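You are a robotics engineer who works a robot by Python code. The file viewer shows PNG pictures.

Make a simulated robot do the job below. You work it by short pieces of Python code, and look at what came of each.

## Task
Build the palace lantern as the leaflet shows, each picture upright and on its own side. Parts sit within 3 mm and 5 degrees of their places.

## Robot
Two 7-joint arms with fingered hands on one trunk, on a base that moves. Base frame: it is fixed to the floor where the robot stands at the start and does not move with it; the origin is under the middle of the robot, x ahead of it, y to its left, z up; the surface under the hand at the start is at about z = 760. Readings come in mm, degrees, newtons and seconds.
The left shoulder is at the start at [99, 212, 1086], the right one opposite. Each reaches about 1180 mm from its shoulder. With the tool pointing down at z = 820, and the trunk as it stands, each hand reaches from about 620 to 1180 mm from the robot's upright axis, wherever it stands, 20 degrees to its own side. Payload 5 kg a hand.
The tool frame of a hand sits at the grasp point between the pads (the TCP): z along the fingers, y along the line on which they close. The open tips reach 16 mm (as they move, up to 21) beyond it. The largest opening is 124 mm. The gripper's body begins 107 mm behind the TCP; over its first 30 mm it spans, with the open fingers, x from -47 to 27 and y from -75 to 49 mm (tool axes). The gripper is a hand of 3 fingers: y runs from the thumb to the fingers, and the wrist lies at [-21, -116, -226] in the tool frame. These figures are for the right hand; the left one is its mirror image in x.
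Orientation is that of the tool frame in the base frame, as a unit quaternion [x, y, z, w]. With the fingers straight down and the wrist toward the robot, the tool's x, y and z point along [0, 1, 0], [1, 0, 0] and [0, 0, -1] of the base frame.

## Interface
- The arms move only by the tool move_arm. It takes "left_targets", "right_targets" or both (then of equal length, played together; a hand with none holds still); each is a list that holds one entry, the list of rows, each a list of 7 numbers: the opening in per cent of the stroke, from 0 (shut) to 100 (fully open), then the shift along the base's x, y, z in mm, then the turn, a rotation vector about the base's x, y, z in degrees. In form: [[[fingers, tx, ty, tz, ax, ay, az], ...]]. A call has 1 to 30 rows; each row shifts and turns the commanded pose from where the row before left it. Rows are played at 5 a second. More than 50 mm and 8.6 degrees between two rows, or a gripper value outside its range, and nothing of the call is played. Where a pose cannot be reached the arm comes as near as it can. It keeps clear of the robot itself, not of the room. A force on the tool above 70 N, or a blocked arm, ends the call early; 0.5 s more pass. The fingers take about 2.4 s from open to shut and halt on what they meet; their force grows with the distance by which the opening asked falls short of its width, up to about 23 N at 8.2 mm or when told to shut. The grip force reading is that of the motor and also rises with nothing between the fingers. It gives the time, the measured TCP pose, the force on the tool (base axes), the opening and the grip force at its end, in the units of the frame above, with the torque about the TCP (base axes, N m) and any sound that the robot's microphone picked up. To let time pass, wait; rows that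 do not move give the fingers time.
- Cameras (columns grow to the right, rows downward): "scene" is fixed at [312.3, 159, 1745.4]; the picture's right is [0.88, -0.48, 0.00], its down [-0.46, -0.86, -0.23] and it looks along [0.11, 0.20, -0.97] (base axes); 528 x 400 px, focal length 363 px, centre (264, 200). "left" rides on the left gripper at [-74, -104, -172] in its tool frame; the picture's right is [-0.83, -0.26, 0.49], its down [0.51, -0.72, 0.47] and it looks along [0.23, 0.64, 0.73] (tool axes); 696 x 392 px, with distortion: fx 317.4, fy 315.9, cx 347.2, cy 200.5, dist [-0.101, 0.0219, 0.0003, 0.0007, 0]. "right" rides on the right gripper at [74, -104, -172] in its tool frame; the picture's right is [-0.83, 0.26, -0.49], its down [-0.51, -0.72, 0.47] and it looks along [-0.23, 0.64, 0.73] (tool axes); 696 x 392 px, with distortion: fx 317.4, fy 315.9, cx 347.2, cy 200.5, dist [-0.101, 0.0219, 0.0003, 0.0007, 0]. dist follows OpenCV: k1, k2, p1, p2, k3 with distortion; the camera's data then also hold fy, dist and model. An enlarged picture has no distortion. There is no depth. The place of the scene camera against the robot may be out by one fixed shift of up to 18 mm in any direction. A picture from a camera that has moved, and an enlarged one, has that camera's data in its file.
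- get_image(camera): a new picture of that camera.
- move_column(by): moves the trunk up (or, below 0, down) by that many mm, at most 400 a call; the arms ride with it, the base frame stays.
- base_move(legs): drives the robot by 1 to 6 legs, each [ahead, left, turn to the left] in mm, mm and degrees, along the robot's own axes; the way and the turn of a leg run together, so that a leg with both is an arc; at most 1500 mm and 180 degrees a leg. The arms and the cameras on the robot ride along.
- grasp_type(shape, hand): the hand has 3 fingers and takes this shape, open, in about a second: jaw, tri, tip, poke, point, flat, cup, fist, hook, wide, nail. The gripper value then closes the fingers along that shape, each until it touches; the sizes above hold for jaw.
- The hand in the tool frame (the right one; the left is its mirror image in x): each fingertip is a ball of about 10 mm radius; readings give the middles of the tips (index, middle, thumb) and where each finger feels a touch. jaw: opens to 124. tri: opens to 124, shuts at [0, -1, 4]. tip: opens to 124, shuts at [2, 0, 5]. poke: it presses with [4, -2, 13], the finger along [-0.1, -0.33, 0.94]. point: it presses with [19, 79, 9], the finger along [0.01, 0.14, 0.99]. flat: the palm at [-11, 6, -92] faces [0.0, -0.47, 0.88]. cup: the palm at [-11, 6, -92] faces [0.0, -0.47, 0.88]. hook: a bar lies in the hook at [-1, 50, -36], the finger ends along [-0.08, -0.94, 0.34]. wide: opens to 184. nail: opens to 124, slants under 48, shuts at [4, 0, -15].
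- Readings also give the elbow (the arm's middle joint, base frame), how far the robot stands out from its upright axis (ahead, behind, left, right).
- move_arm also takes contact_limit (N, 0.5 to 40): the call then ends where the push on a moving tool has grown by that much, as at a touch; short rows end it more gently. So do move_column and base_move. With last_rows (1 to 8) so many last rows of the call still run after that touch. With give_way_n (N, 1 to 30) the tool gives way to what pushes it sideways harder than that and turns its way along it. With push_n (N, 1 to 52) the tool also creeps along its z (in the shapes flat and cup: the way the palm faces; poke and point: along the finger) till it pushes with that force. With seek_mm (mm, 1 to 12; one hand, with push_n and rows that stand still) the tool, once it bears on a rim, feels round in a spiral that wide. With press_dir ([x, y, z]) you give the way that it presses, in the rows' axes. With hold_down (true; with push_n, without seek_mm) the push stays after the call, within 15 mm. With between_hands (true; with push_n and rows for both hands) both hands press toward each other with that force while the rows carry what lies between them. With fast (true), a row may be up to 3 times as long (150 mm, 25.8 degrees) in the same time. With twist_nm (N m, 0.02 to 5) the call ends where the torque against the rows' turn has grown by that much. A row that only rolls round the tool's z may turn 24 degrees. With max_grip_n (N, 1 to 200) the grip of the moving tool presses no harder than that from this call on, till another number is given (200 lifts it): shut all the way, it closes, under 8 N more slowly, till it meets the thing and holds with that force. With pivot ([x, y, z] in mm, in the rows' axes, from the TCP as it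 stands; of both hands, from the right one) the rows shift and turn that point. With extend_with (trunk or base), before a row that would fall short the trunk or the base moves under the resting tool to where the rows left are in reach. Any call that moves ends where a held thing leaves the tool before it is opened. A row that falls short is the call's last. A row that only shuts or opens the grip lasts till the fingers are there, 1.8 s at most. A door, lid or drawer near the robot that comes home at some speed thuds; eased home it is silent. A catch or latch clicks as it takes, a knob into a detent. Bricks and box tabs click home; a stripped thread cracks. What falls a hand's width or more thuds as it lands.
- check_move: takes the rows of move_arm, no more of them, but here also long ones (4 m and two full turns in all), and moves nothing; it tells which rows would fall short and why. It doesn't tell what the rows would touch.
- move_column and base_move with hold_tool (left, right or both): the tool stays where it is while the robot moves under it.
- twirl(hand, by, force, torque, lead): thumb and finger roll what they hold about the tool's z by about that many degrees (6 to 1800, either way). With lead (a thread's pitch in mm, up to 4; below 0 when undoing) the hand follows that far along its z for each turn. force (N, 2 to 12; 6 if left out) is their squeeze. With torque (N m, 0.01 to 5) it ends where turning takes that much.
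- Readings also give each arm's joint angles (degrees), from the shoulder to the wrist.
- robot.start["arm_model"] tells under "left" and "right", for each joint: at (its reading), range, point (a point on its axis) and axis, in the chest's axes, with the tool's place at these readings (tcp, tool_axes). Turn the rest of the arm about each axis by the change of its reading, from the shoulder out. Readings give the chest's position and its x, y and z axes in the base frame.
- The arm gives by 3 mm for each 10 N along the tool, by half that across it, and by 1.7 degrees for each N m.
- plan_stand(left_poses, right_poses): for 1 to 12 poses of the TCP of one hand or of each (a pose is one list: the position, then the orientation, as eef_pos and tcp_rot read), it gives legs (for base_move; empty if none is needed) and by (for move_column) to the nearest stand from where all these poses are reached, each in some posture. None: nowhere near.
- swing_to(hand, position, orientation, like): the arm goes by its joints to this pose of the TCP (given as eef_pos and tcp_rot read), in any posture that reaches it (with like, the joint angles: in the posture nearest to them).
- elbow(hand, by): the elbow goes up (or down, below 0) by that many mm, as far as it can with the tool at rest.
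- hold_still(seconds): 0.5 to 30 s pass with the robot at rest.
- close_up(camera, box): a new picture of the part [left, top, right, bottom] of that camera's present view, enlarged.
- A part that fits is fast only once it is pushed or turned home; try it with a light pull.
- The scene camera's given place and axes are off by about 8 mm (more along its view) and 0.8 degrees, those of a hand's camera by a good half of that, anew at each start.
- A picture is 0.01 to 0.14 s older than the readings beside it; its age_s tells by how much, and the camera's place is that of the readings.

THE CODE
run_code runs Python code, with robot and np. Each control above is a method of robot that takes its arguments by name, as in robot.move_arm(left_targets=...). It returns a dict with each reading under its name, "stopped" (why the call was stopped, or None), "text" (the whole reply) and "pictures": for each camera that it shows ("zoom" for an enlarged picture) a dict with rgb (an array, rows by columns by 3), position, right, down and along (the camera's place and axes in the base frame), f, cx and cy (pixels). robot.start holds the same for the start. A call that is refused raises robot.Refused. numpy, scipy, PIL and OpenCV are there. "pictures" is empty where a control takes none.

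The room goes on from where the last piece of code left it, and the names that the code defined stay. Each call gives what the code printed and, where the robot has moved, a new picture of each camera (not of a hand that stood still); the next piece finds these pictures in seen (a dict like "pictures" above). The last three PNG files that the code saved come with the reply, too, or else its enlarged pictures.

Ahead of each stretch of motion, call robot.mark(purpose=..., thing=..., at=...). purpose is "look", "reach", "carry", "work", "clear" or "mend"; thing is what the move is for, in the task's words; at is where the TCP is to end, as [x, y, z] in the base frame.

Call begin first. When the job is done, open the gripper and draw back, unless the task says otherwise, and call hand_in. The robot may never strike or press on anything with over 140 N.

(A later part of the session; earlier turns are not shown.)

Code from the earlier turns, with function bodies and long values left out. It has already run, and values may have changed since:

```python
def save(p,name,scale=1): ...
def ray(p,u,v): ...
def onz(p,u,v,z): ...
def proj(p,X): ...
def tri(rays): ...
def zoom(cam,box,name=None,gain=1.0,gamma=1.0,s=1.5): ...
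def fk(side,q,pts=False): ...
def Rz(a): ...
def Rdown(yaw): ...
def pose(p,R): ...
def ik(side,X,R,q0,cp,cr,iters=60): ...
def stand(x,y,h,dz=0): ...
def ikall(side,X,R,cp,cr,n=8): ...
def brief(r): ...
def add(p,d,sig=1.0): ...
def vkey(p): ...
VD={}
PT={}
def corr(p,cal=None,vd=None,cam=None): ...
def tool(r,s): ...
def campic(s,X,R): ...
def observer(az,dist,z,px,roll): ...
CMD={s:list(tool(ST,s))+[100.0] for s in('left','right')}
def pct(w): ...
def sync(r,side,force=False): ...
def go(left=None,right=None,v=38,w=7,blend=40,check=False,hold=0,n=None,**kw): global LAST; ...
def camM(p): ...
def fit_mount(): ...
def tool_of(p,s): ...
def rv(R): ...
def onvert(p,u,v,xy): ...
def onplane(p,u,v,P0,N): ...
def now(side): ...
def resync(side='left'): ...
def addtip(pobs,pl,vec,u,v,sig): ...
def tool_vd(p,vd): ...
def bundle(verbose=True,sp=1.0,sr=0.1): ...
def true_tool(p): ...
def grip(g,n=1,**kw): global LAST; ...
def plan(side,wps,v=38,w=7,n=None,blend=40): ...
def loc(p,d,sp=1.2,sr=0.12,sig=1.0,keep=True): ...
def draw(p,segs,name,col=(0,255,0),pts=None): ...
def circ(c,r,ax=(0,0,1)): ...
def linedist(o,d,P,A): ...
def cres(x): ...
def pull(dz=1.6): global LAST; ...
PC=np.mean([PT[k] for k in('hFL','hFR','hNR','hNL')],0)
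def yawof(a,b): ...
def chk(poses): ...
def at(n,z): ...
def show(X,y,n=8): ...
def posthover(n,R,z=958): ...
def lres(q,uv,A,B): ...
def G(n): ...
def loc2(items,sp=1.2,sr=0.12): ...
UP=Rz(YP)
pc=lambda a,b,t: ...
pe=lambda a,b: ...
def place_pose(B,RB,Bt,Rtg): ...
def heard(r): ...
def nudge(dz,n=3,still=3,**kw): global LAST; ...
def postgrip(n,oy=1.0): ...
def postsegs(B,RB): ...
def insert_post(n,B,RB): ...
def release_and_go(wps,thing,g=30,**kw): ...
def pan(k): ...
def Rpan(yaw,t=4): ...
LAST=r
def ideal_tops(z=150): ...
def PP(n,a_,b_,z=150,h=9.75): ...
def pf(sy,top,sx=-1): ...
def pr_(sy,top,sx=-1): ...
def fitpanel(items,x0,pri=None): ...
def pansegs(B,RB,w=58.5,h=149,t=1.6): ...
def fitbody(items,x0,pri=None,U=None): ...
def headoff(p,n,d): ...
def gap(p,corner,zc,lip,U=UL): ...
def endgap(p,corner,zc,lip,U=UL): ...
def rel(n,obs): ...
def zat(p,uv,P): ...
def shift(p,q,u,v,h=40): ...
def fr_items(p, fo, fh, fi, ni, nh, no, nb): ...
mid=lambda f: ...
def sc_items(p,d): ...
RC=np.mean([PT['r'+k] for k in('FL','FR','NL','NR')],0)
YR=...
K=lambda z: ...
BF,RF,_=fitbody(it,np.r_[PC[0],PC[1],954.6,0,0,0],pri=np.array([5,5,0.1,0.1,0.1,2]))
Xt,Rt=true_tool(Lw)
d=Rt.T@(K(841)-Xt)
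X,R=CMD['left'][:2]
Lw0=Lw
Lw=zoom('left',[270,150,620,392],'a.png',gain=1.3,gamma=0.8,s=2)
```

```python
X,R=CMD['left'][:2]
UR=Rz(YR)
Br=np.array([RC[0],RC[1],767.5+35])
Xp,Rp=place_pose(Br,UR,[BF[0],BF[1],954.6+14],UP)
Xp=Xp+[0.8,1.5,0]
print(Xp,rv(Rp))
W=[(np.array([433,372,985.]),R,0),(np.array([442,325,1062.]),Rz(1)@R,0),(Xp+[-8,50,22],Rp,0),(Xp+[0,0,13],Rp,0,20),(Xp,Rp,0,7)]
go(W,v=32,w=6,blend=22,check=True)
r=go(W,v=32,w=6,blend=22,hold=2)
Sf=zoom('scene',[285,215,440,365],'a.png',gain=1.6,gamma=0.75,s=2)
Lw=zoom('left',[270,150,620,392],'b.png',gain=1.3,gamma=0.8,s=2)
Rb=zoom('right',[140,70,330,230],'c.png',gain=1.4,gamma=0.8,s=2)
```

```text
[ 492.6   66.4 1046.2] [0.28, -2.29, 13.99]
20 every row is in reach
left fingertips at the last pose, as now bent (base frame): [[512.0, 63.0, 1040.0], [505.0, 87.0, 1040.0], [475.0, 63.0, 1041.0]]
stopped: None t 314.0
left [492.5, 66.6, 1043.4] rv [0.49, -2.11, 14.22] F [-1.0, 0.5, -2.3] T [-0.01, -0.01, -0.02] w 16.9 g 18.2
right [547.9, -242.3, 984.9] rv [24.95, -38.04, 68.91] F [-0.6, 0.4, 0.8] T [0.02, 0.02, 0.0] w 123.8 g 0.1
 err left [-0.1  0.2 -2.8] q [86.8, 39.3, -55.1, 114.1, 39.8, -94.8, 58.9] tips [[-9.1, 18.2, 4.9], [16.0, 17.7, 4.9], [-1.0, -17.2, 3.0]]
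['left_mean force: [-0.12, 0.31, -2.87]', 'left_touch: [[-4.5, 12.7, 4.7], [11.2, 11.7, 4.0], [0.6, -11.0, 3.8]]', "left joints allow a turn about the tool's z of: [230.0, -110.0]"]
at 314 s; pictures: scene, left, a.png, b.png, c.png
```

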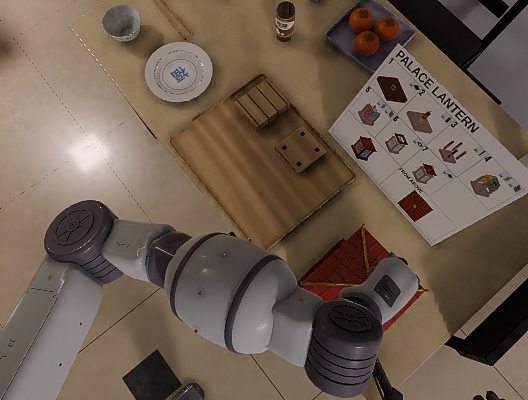

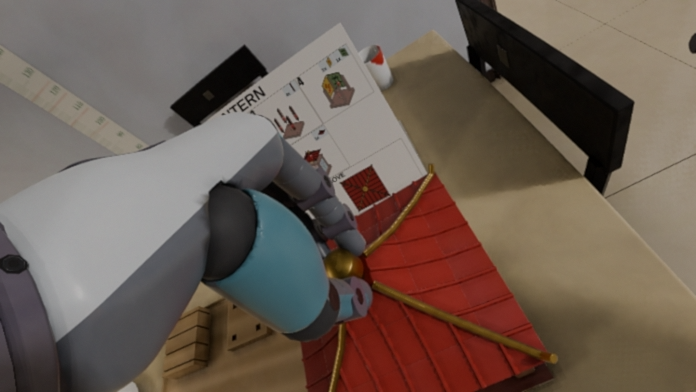

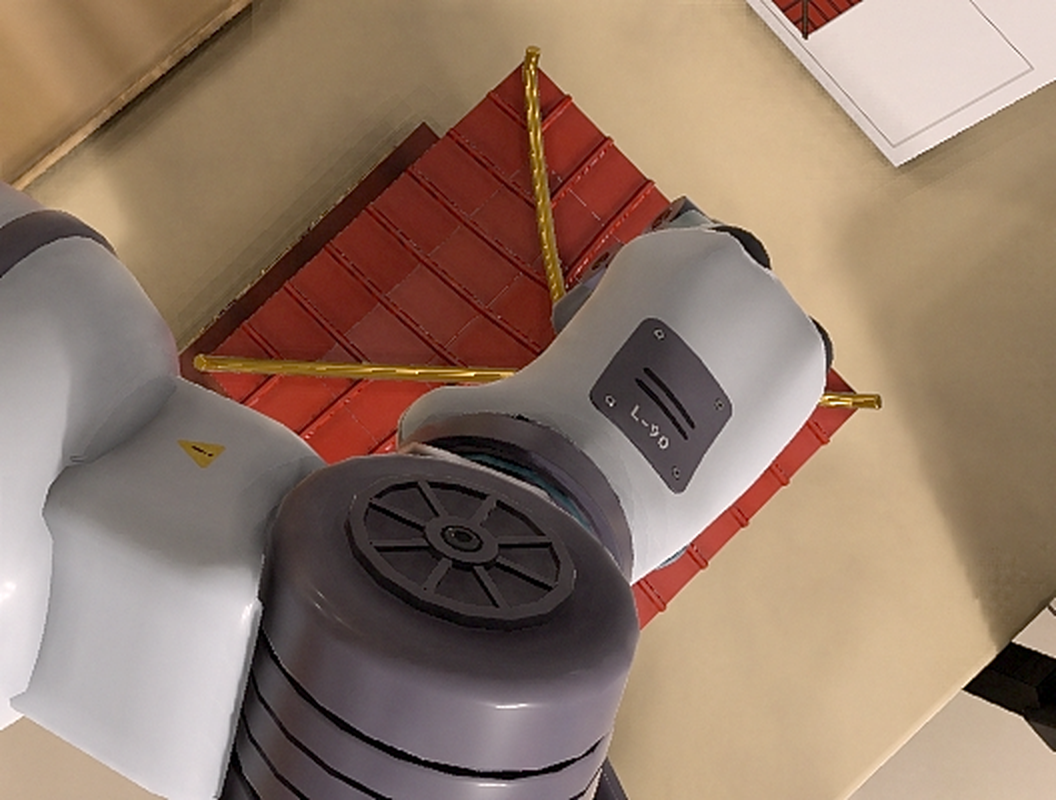

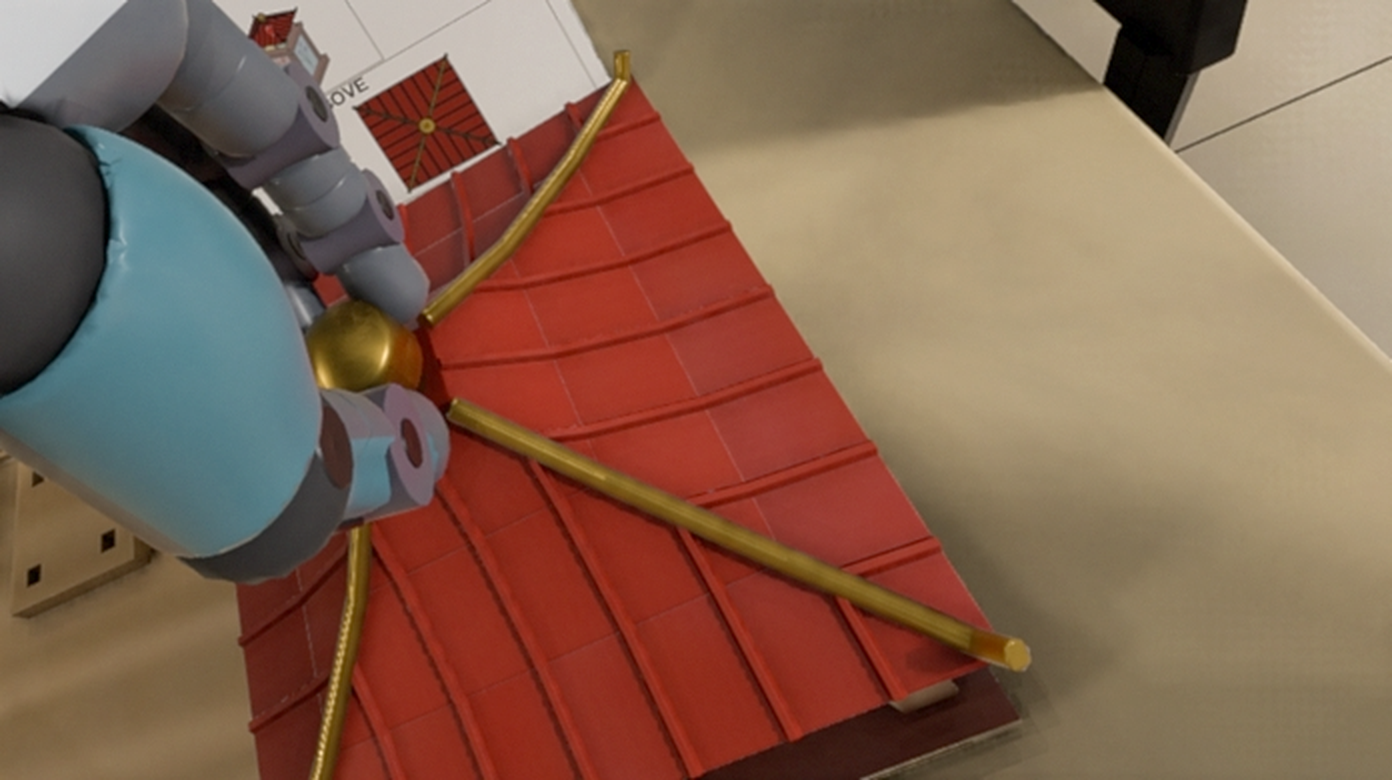

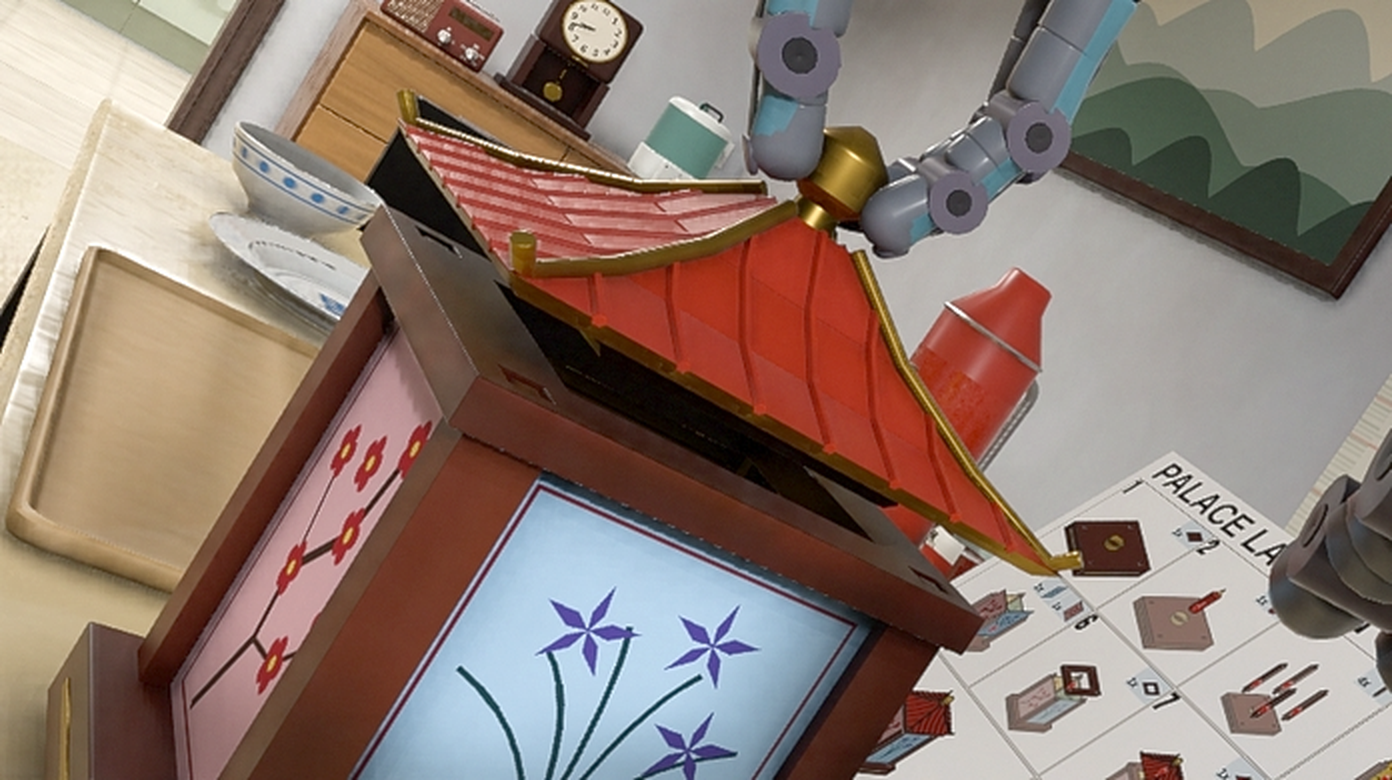

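```python
loc2([(Rb,BF+RF@np.array(P,float),uv) for P,uv in [([-80,-80,0],(479,376)),([-80,-80,-12],(450,422)),([80,-80,0],(985,619)),([80,-80,-12],(963,653)),([-80,80,0],(381,203))]])
hr=np.mean([np.abs(UR.T@(PT['r'+k]-RC))[:2] for k in('FL','FR','NL','NR')]); print(hr)
tp=lambda a_,b_:[a_*hr,b_*hr,786.8-767.5]
it=[(Sf,tp(1,1),(532,50)),(Sf,tp(1,-1),(878,401)),(Sf,tp(-1,1),(201,361)),(Rb,tp(-1,1),(404,92)),(Rb,tp(-1,-1),(523,236)),(Rb,tp(1,-1),(1080,559)),(Lw,tp(1,-1),(622,54)),(Lw,tp(-1,-1),(1017,654))]
B4,RB4,_=fitbody(it,np.r_[BF[0],BF[1],968,0,0,0])
print(UP.T@(B4-BF))
Rc=zoom('right',[180,115,300,195],'c.png',gain=4,gamma=0.6,s=2)
segs=[np.array([B4+RB4@[a_*49,b_*49,0] for a_,b_ in[(1,1),(1,-1),(-1,-1),(-1,1),(1,1)]])]
draw(Rc,segs,'b.png')
```

```text
loc right [1.82, -1.34, -1.08, -0.03, -0.01, -0.01] res [-0.9, 2.1, 1.3, -0.9, -0.2, 1.5, 0.5, -1.0, -0.6, -0.8]
88.81411267112267
fit [495.33, 70.17, 968.18, -1.0, 0.48, -0.77] 
 sd [0.14, 0.2, 0.29, 0.14, 0.17, 0.07] 
 res [-0.2, -1.6, -1.8, -0.8, -3.3, -1.0, 2.1, 1.1, 0.9, 0.4, -2.1, -4.7, 3.0, -0.3, 2.3, -0.5]
[ 0.5  0.2 13.6]
at 314 s; pictures: c.png, b.png
```

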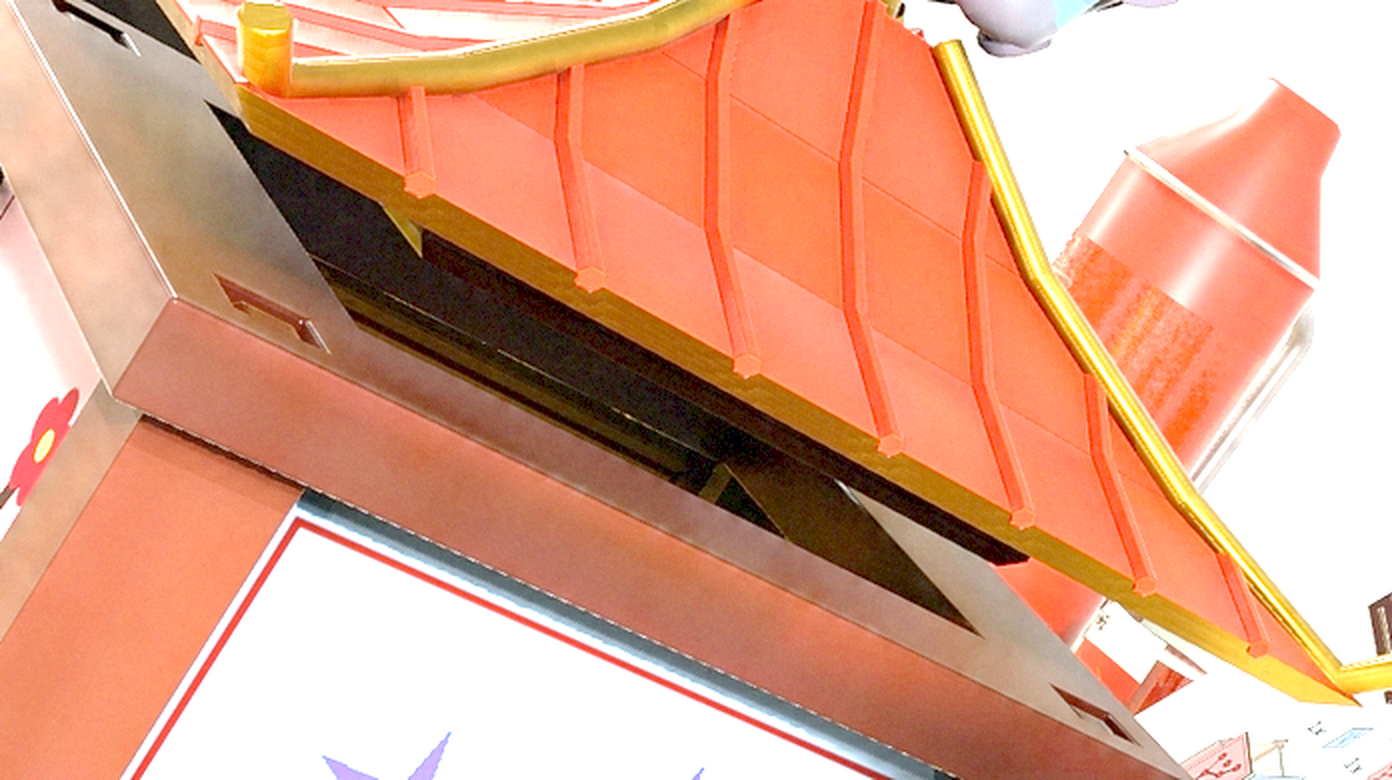

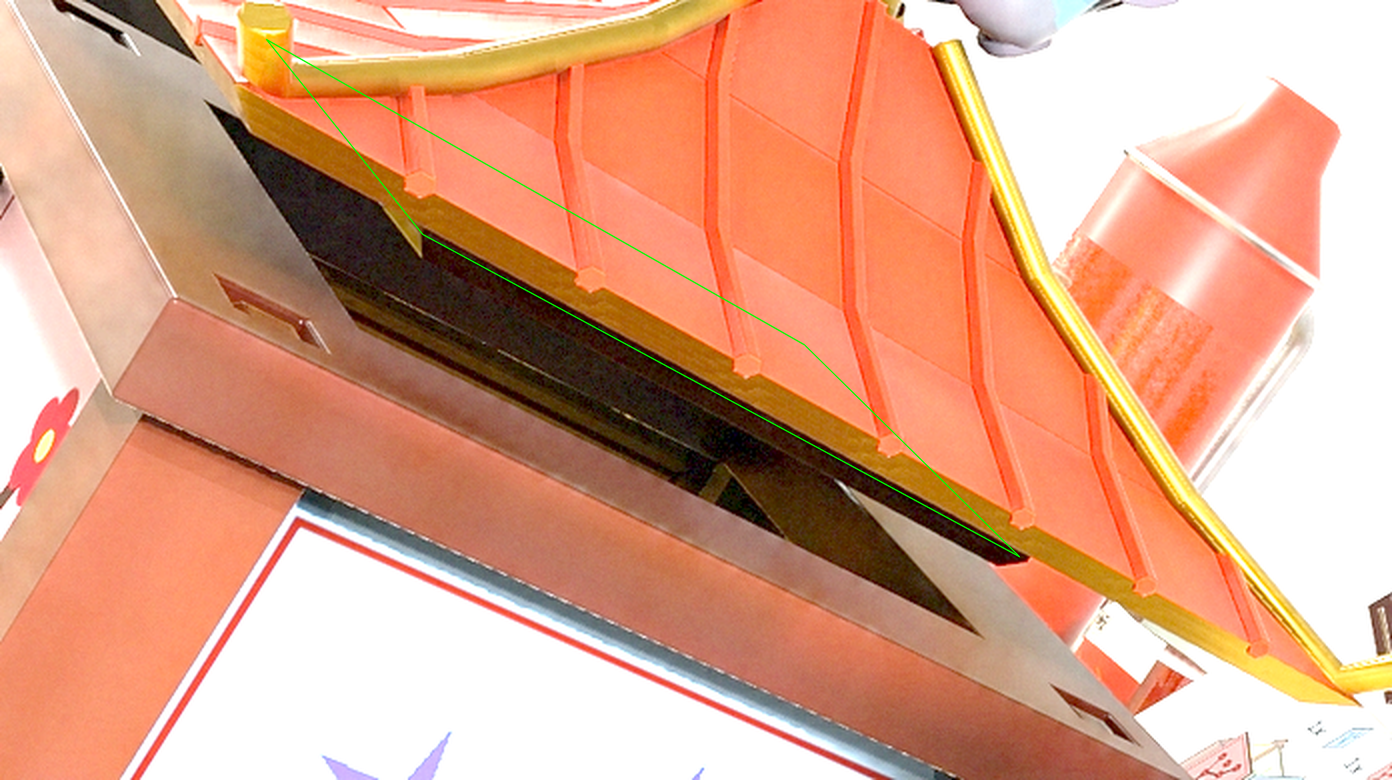

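```python
X1,R1=place_pose(B4,RB4,[BF[0],BF[1],961],RF)
X2=X1+[0,0,-21]
robot.mark(purpose='work',thing='roof',at=[float(x) for x in X2+[0,0,4]])
r=go([(X1,R1,0,2.5),(X2,R1,0,2.2)],v=2.2,w=0.6,blend=1,hold=2,contact_limit=6)
print(X1,X2)
Sf=zoom('scene',[285,215,440,365],'a.png',gain=1.6,gamma=0.75,s=2)
Lw=zoom('left',[270,150,620,392],'b.png',gain=1.3,gamma=0.8,s=2)
Rb=zoom('right',[140,70,330,230],'c.png',gain=1.6,gamma=0.75,s=2)
```

```text
stopped: stopped in row 13 (left hand): the force on the tool changed by as much as was asked; the commanded pose now lies on the row's line, as far along as the tool got t 317.1
left [492.1, 66.1, 1026.2] rv [1.38, -2.68, 14.79] F [0.4, 0.9, -1.5] T [-0.03, 0.01, -0.03] w 17.7 g 17.9
right [547.7, -242.2, 984.9] rv [24.95, -38.04, 68.91] F [-0.4, 0.2, 0.3] T [-0.01, 0.04, -0.01] w 123.8 g 0.0
 err left [0. 0. 0.] q [85.3, 39.1, -56.1, 114.3, 37.1, -94.4, 59.8] tips [[-8.7, 18.1, 5.3], [14.8, 16.9, 4.0], [-1.0, -19.2, 2.8]]
['left_touch: [[-4.5, 12.1, 5.2], [10.4, 11.7, 3.4], [0.3, -10.6, 3.9]]', "left joints allow a turn about the tool's z of: [230.0, -100.0]", "stopped in row 13 (left hand): the force on the tool changed by as much as was asked; the commanded pose now lies on the row's line, as far along as the tool got"]
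[ 492.    64.5 1038.9] [ 492.    64.5 1017.9]
at 317 s; pictures: scene, left, a.png, b.png, c.png
```

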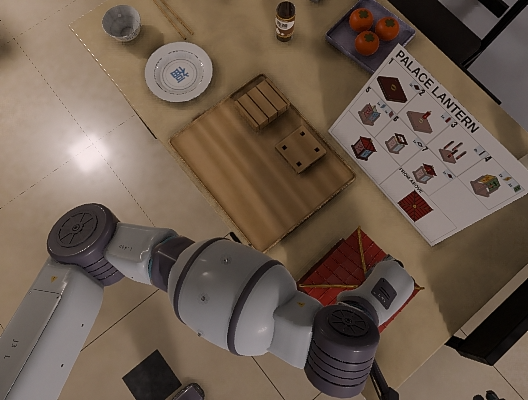

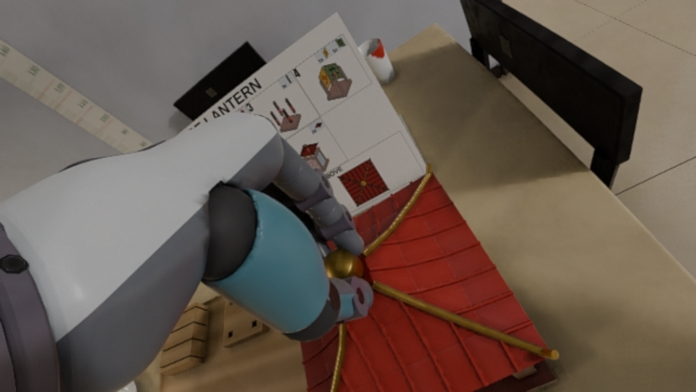

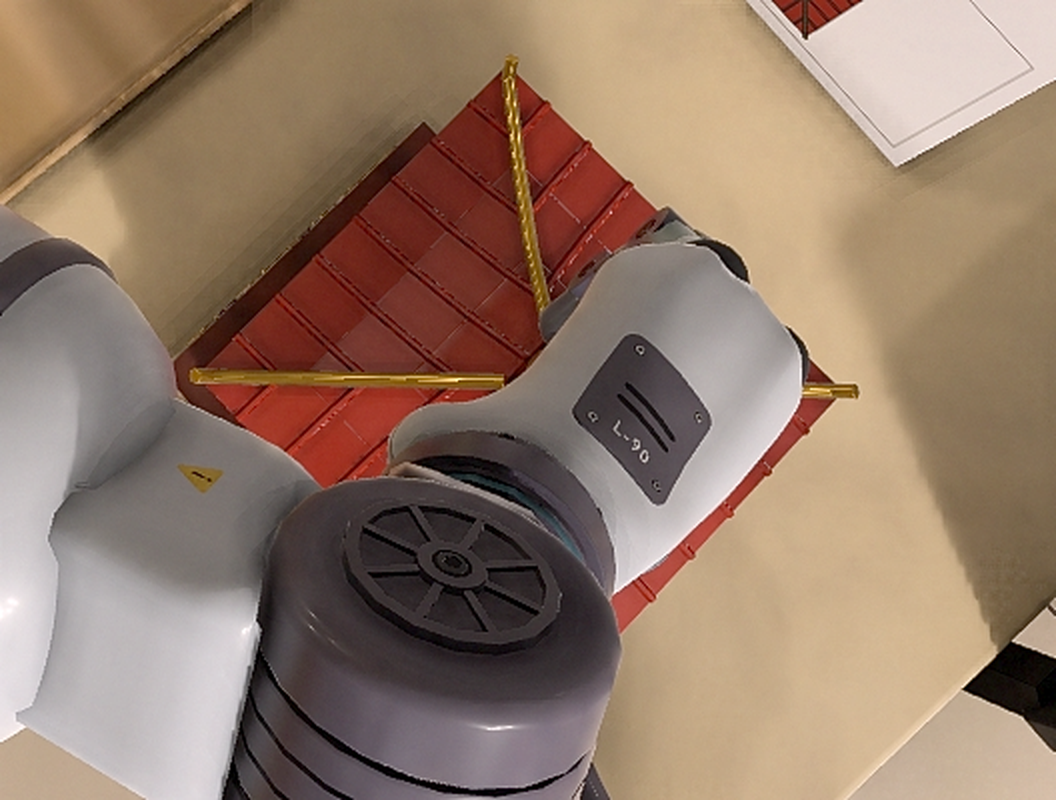

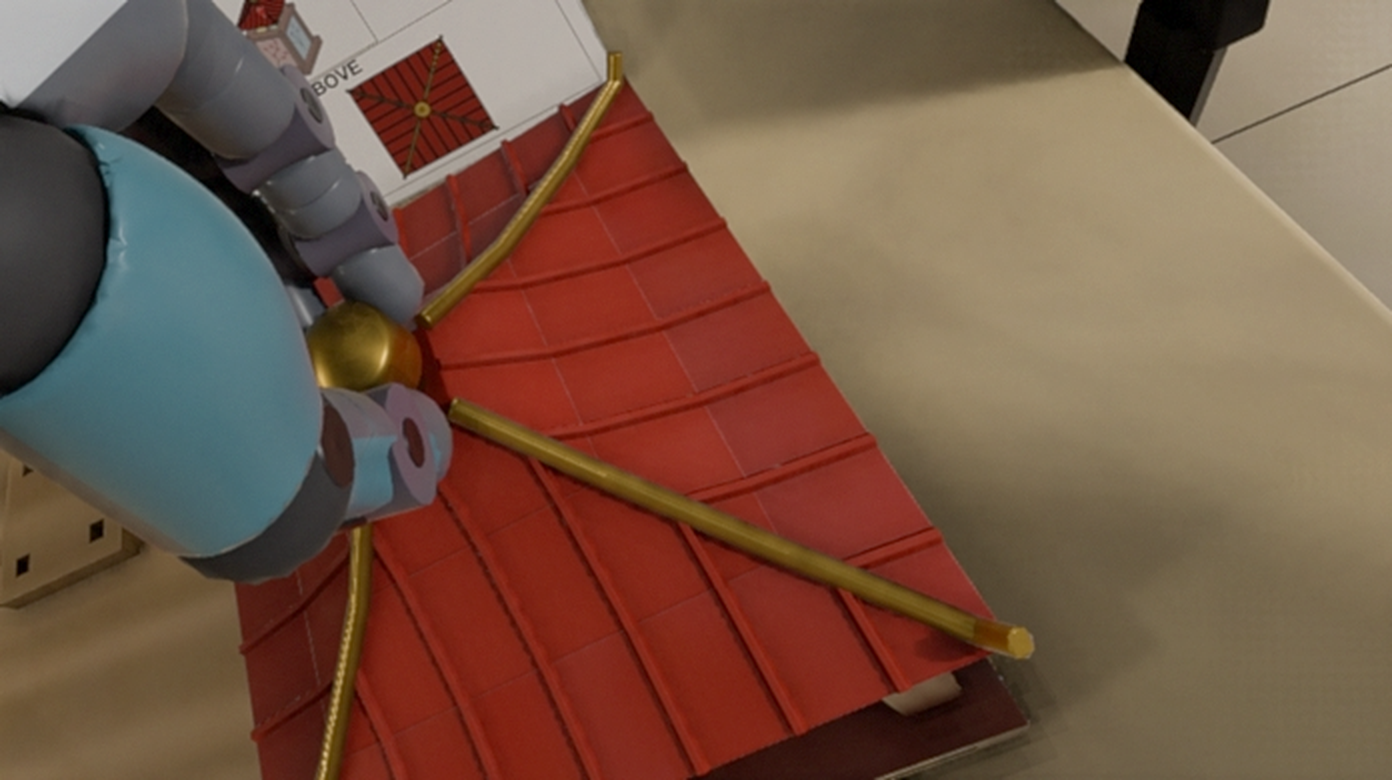

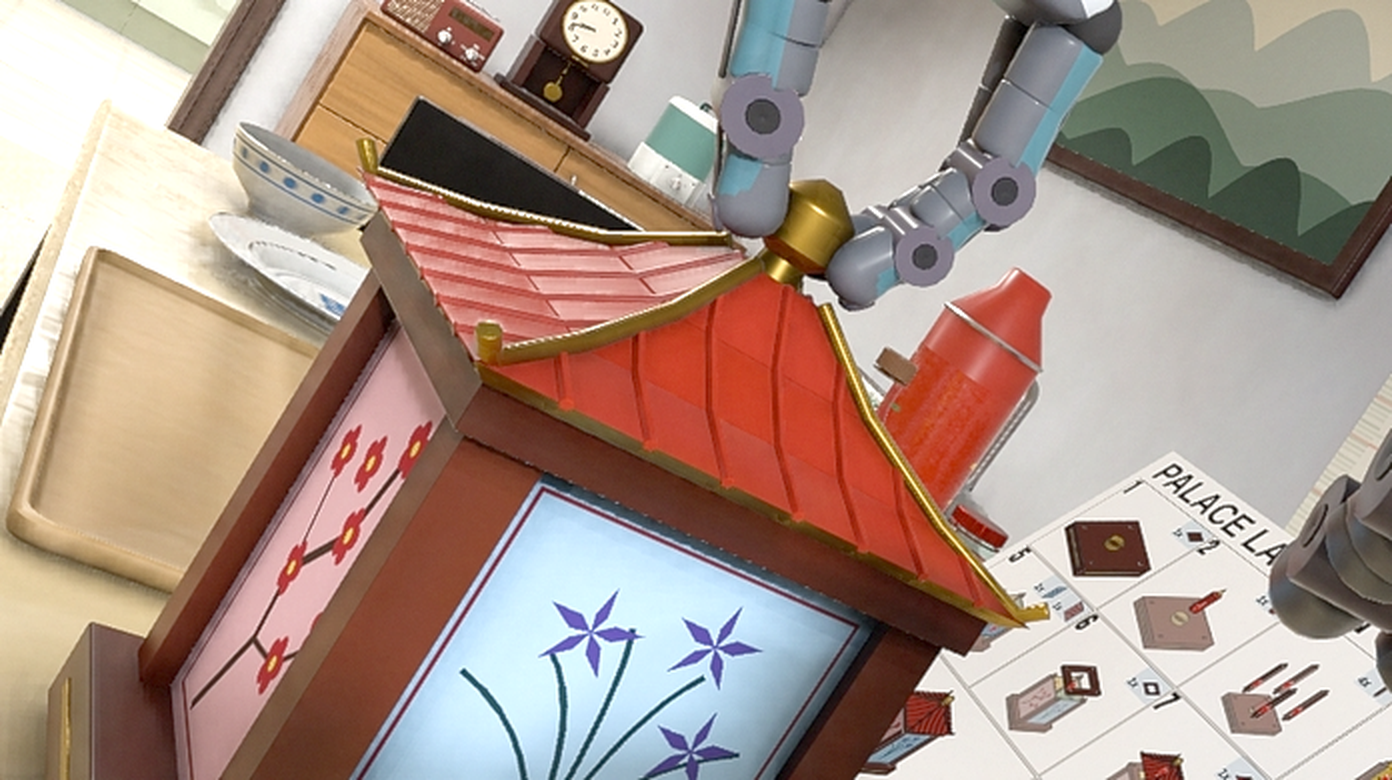

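```python
loc2([(Rb,BF+RF@np.array(P,float),uv) for P,uv in [([-80,-80,-12],(455,428)),([80,-80,-12],(964,654))]]+[(Rb,PP('NL',-1,1,0),(140,680))][:0])
VD[vkey(Rb)]=np.array([1.82,-1.34,-1.08,-0.03,-0.01,-0.01])
it=[(Sf,tp(1,1),(511,59)),(Sf,tp(1,-1),(855,391)),(Sf,tp(-1,1),(196,376)),(Rb,tp(-1,1),(364,142)),(Rb,tp(-1,-1),(488,327)),(Rb,tp(1,-1),(1046,609)),(Lw,tp(1,-1),(615,56)),(Lw,tp(-1,-1),(1020,641))]
B5,RB5,_=fitbody(it,np.r_[BF[0],BF[1],950,0,0,0])
print(UP.T@(B5-BF))
Rc=zoom('right',[180,125,300,205],'c.png',gain=2.5,gamma=0.65,s=2)
```

```text
loc right [0.11, -1.86, 0.05, -0.04, 0.06, -0.11] res [-0.3, -0.7, 0.6, 1.1]
fit [495.0, 69.62, 948.53, -0.32, 0.13, 1.08] 
 sd [0.14, 0.16, 0.24, 0.12, 0.14, 0.07] 
 res [-1.0, -1.0, -2.0, 0.4, -2.9, -2.0, 0.7, 0.2, -0.1, 0.2, -2.2, -1.2, 1.9, -3.3, 1.0, -1.7]
[-0.  -0.2 -6.1]
at 317 s; pictures: c.png
```

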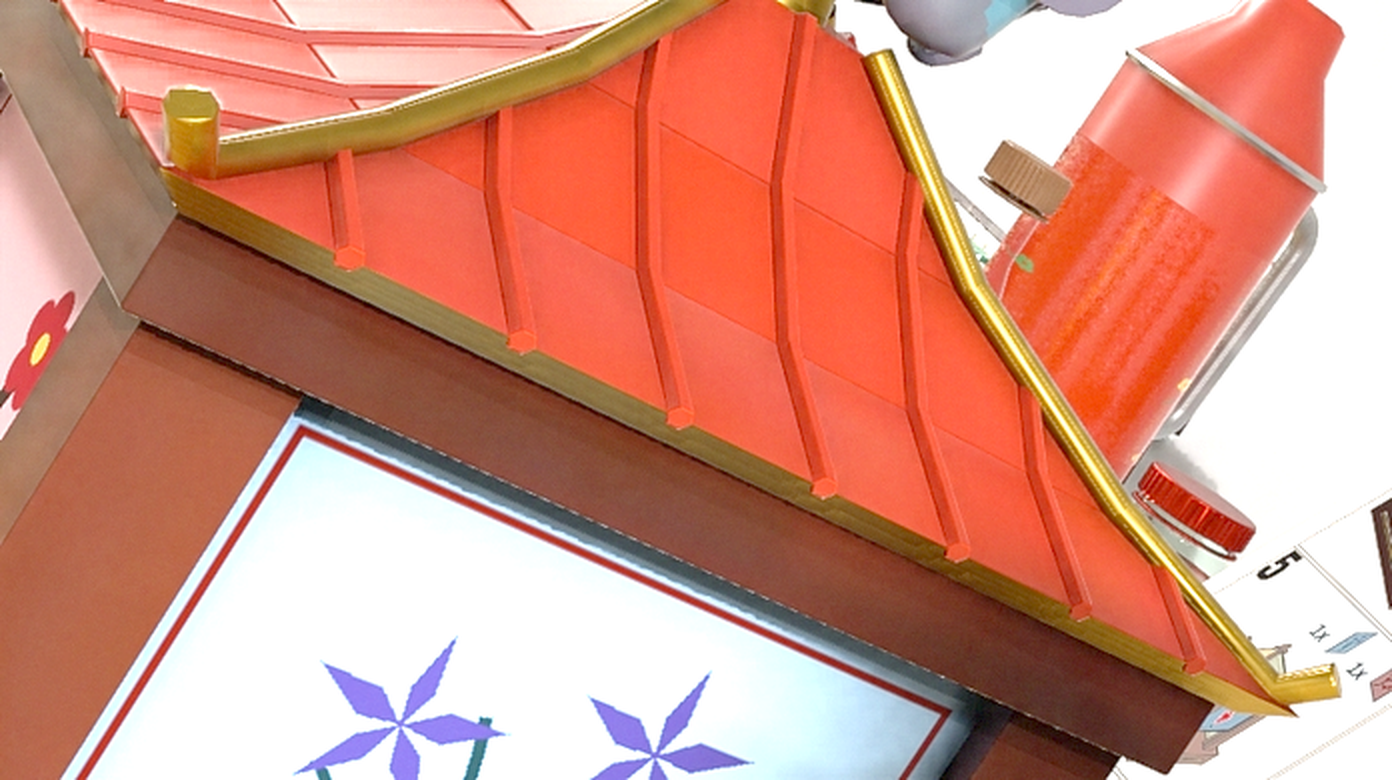

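```python
X,R=CMD['left'][:2]
D=Rz(-0.9); X1=B5+D@(X-B5)
r=go([(X1+[0,0,-0.5],D@R,0,0.5),(X1+[0,0,-9],D@R,0,2)],v=2,w=0.5,blend=0.5,hold=3)
print(heard(r))
Rb=zoom('right',[140,70,330,230],'c.png',gain=1.6,gamma=0.75,s=2)
Lw=zoom('left',[270,150,620,392],'b.png',gain=1.3,gamma=0.8,s=2)
```

```text
stopped: None t 319.7
left [492.1, 65.8, 1024.2] rv [1.38, -3.17, 14.05] F [0.4, 1.7, 14.7] T [-0.03, -0.03, 0.07] w 18.2 g 17.7
right [546.3, -241.9, 984.1] rv [24.95, -38.04, 68.91] F [0.7, 0.7, 0.1] T [0.03, -0.03, -0.01] w 123.8 g 0.1
 err left [ 0.1 -0.3  7. ] q [85.0, 39.3, -56.1, 114.3, 36.9, -93.6, 59.1] tips [[-8.7, 18.1, 5.3], [15.9, 17.0, 4.0], [-1.5, -18.1, 2.9]]
['left_mean force: [1.14, 1.66, 14.03]', 'left_touch: [[-5.4, 12.3, 5.3], [10.8, 12.1, 4.0], [0.1, -11.1, 4.5]]', "left joints allow a turn about the tool's z of: [230.0, -100.0]"]
[]
at 320 s; pictures: scene, c.png, b.png
```

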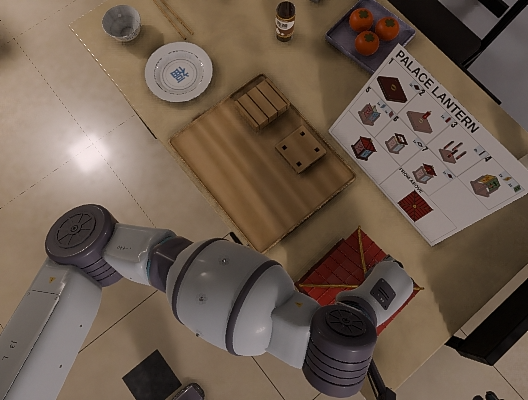

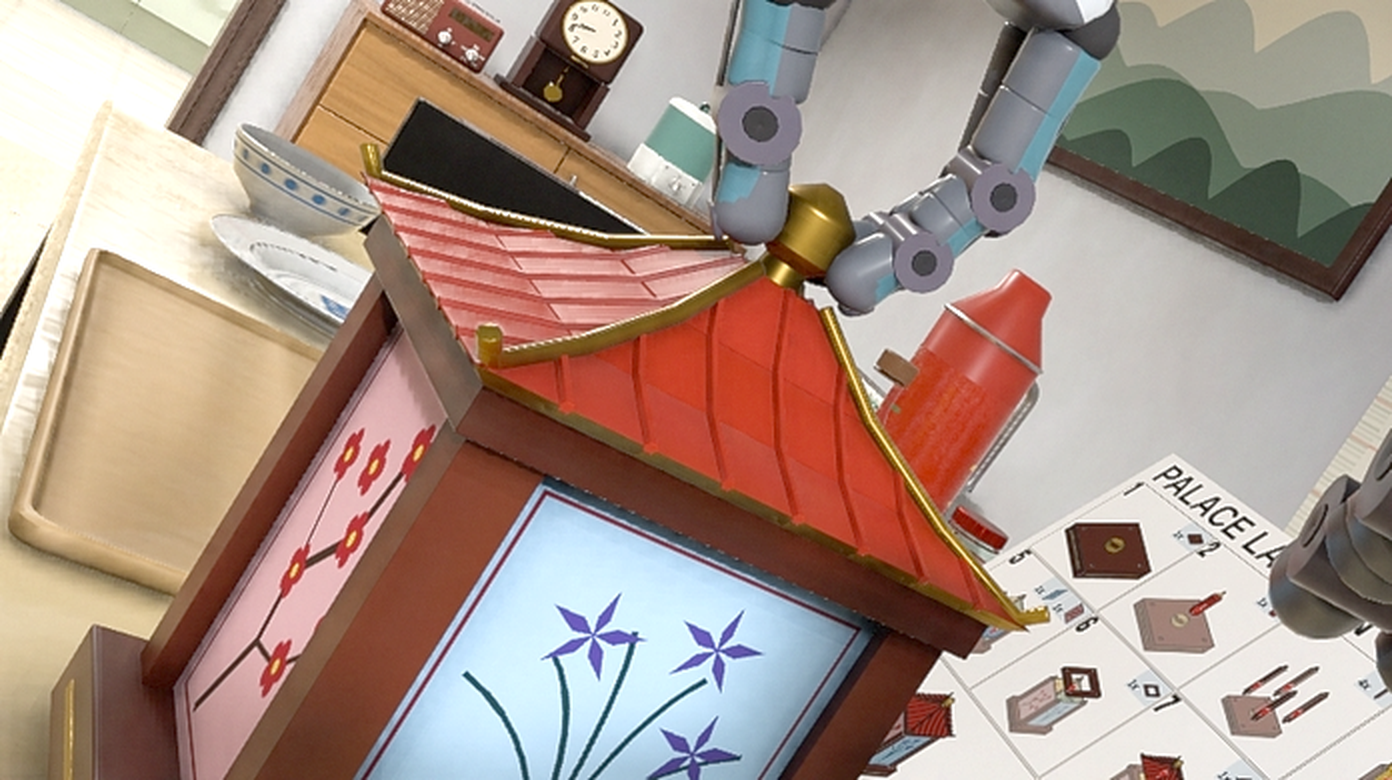

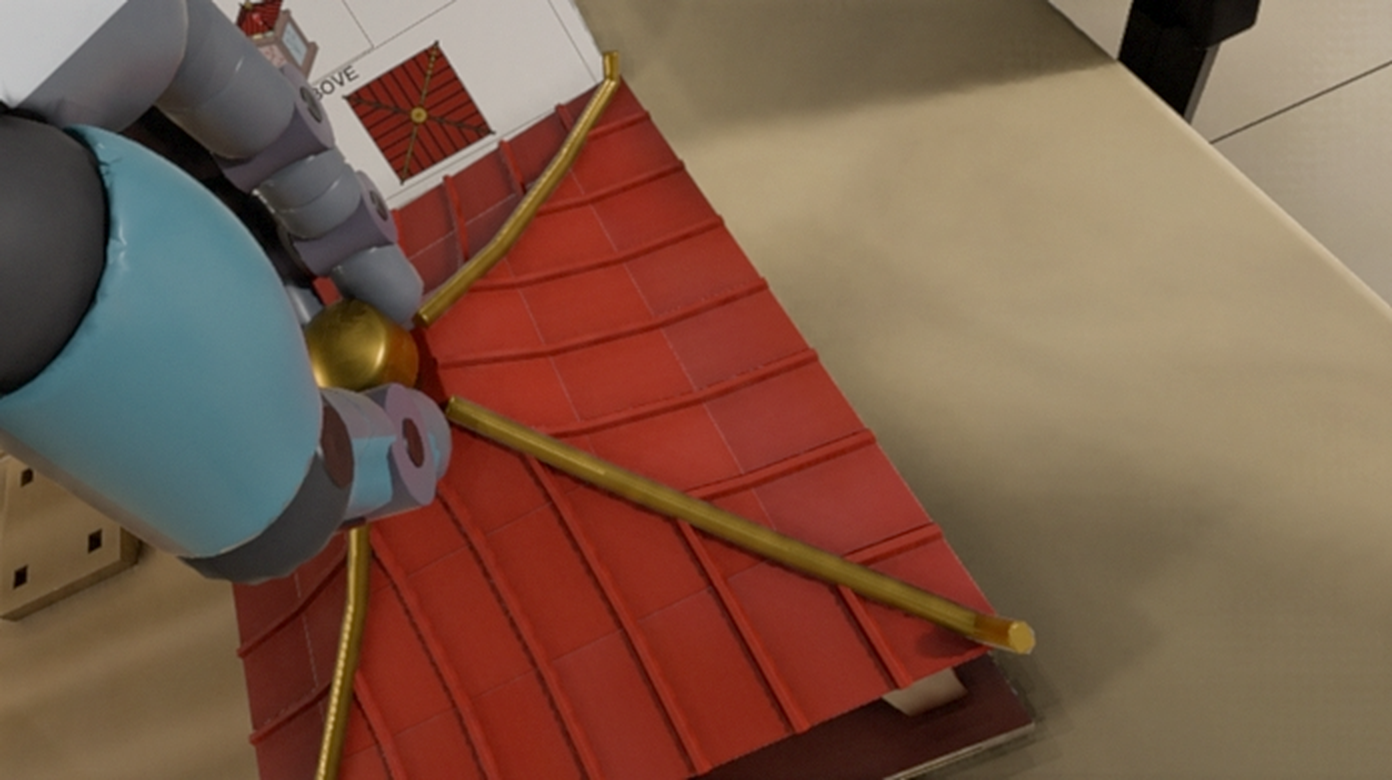

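```python
X,R=CMD['left'][:2]
Xe=np.array([370,260,1090.]); Re=Rpan(-15,12)
robot.mark(purpose='clear',thing='roof',at=[float(x) for x in Xe])
r=go([(X+[0,0,7.3],Rz(0.7)@R,0)],n=2)
X,R=CMD['left'][:2]
r=go([(X+[0,0,1],R,pct(44))],n=1,hold=1)
print(LAST.get('left_touch'))
W=[(X+[0,0,48],R,pct(55),16),(X+[-45,70,72],Rpan(5,5),80),(Xe,Re,100)]
go(W,v=35,w=6,blend=20,check=True)
Rb=zoom('right',[140,70,330,230],'c.png',gain=1.6,gamma=0.75,s=2)
```

```text
stopped: None t 320.3
left [492.2, 65.7, 1024.0] rv [1.63, -2.76, 14.63] F [0.4, 0.2, 2.1] T [-0.05, -0.01, 0.04] w 18.4 g 18.5
right [547.7, -241.3, 985.2] rv [24.95, -38.04, 68.91] F [0.4, 0.5, 0.3] T [-0.02, 0.0, -0.01] w 123.8 g 0.0
 err left [ 0.2 -0.4 -0.5] q [85.2, 39.1, -56.1, 114.4, 36.8, -94.4, 59.4] tips [[-8.7, 18.1, 5.3], [15.9, 17.0, 4.0], [-1.5, -18.1, 2.9]]
['left_touch: [[-5.5, 11.7, 5.4], [10.7, 11.9, 3.4], [0.9, -10.9, 4.1]]', "left joints allow a turn about the tool's z of: [230.0, -100.0]"]
stopped: None t 322.3
left [492.3, 65.8, 1023.5] rv [1.79, -2.6, 14.54] F [0.9, 0.6, -0.1] T [0.03, 0.0, 0.0] w 43.6 g 0.1
right [547.7, -241.1, 985.4] rv [24.95, -38.04, 68.91] F [0.1, -1.0, 0.1] T [0.02, -0.02, 0.03] w 123.8 g 0.0
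 err left [ 0.3 -0.3 -2. ] q [85.2, 39.0, -56.1, 114.2, 36.8, -94.5, 59.3] tips [[-7.9, 31.1, 5.2], [16.0, 31.2, 3.8], [0.1, -32.8, 2.6]]
["left joints allow a turn about the tool's z of: [230.0, -100.0]"]
None
12 every row is in reach
left fingertips at the last pose, as now bent (base frame): [[398.0, 243.0, 1090.0], [404.0, 267.0, 1091.0], [339.0, 267.0, 1079.0]]
at 322 s; pictures: scene, left, c.png
```

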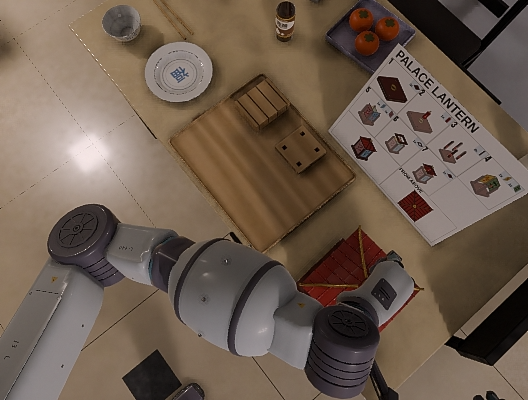

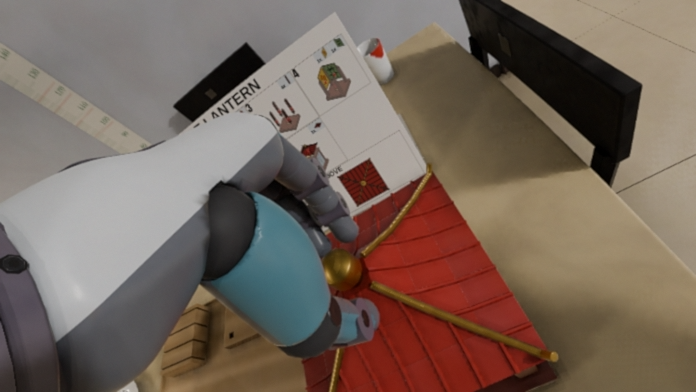

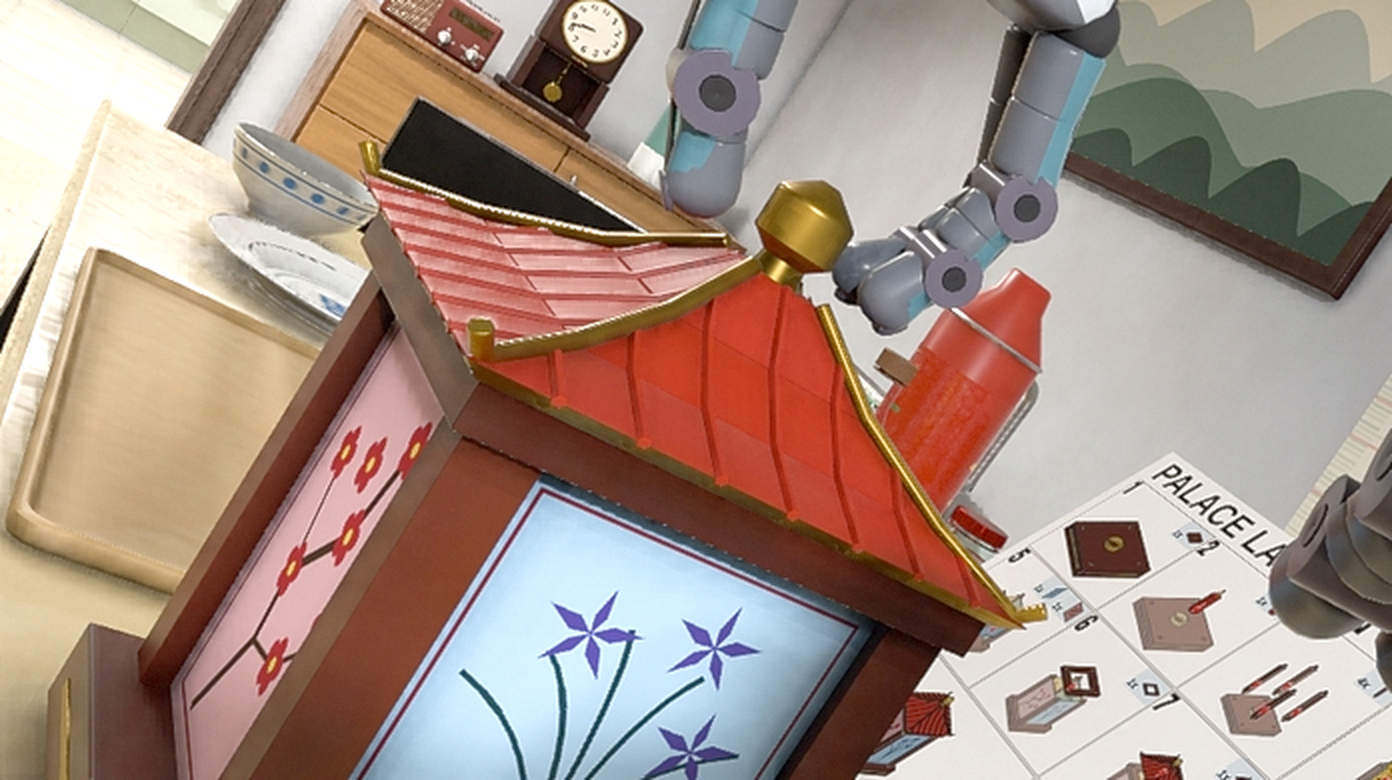

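```python
r=go(W,v=35,w=6,blend=20,hold=2)
Sf=zoom('scene',[285,215,440,365],'a.png',gain=1.6,gamma=0.75,s=2)
Lw=zoom('left',[380,60,696,392],'b.png',gain=1.5,gamma=0.75,s=2)
Rb=zoom('right',[70,60,340,300],'c.png',gain=1.4,gamma=0.8,s=2)
```

```text
stopped: None t 325.6
left [369.5, 258.5, 1088.0] rv [-1.47, -11.88, -14.73] F [1.3, 0.1, 0.3] T [-0.01, 0.0, -0.04] w 118.6 g 0.1
right [547.6, -241.1, 985.3] rv [24.95, -38.04, 68.91] F [0.2, 0.0, 0.8] T [0.02, -0.03, 0.0] w 123.8 g 0.1
 err left [-0.5 -1.5 -2. ] q [70.3, 77.1, -38.1, 121.9, 73.6, -54.4, 16.9] tips [[-9.0, 70.9, 3.2], [15.7, 70.9, 5.1], [-0.3, -72.2, 1.9]]
['left_mean force: [-0.08, -0.02, 0.2]', "left joints allow a turn about the tool's z of: [190.0, -140.0]"]
at 326 s; pictures: scene, left, a.png, b.png, c.png
```

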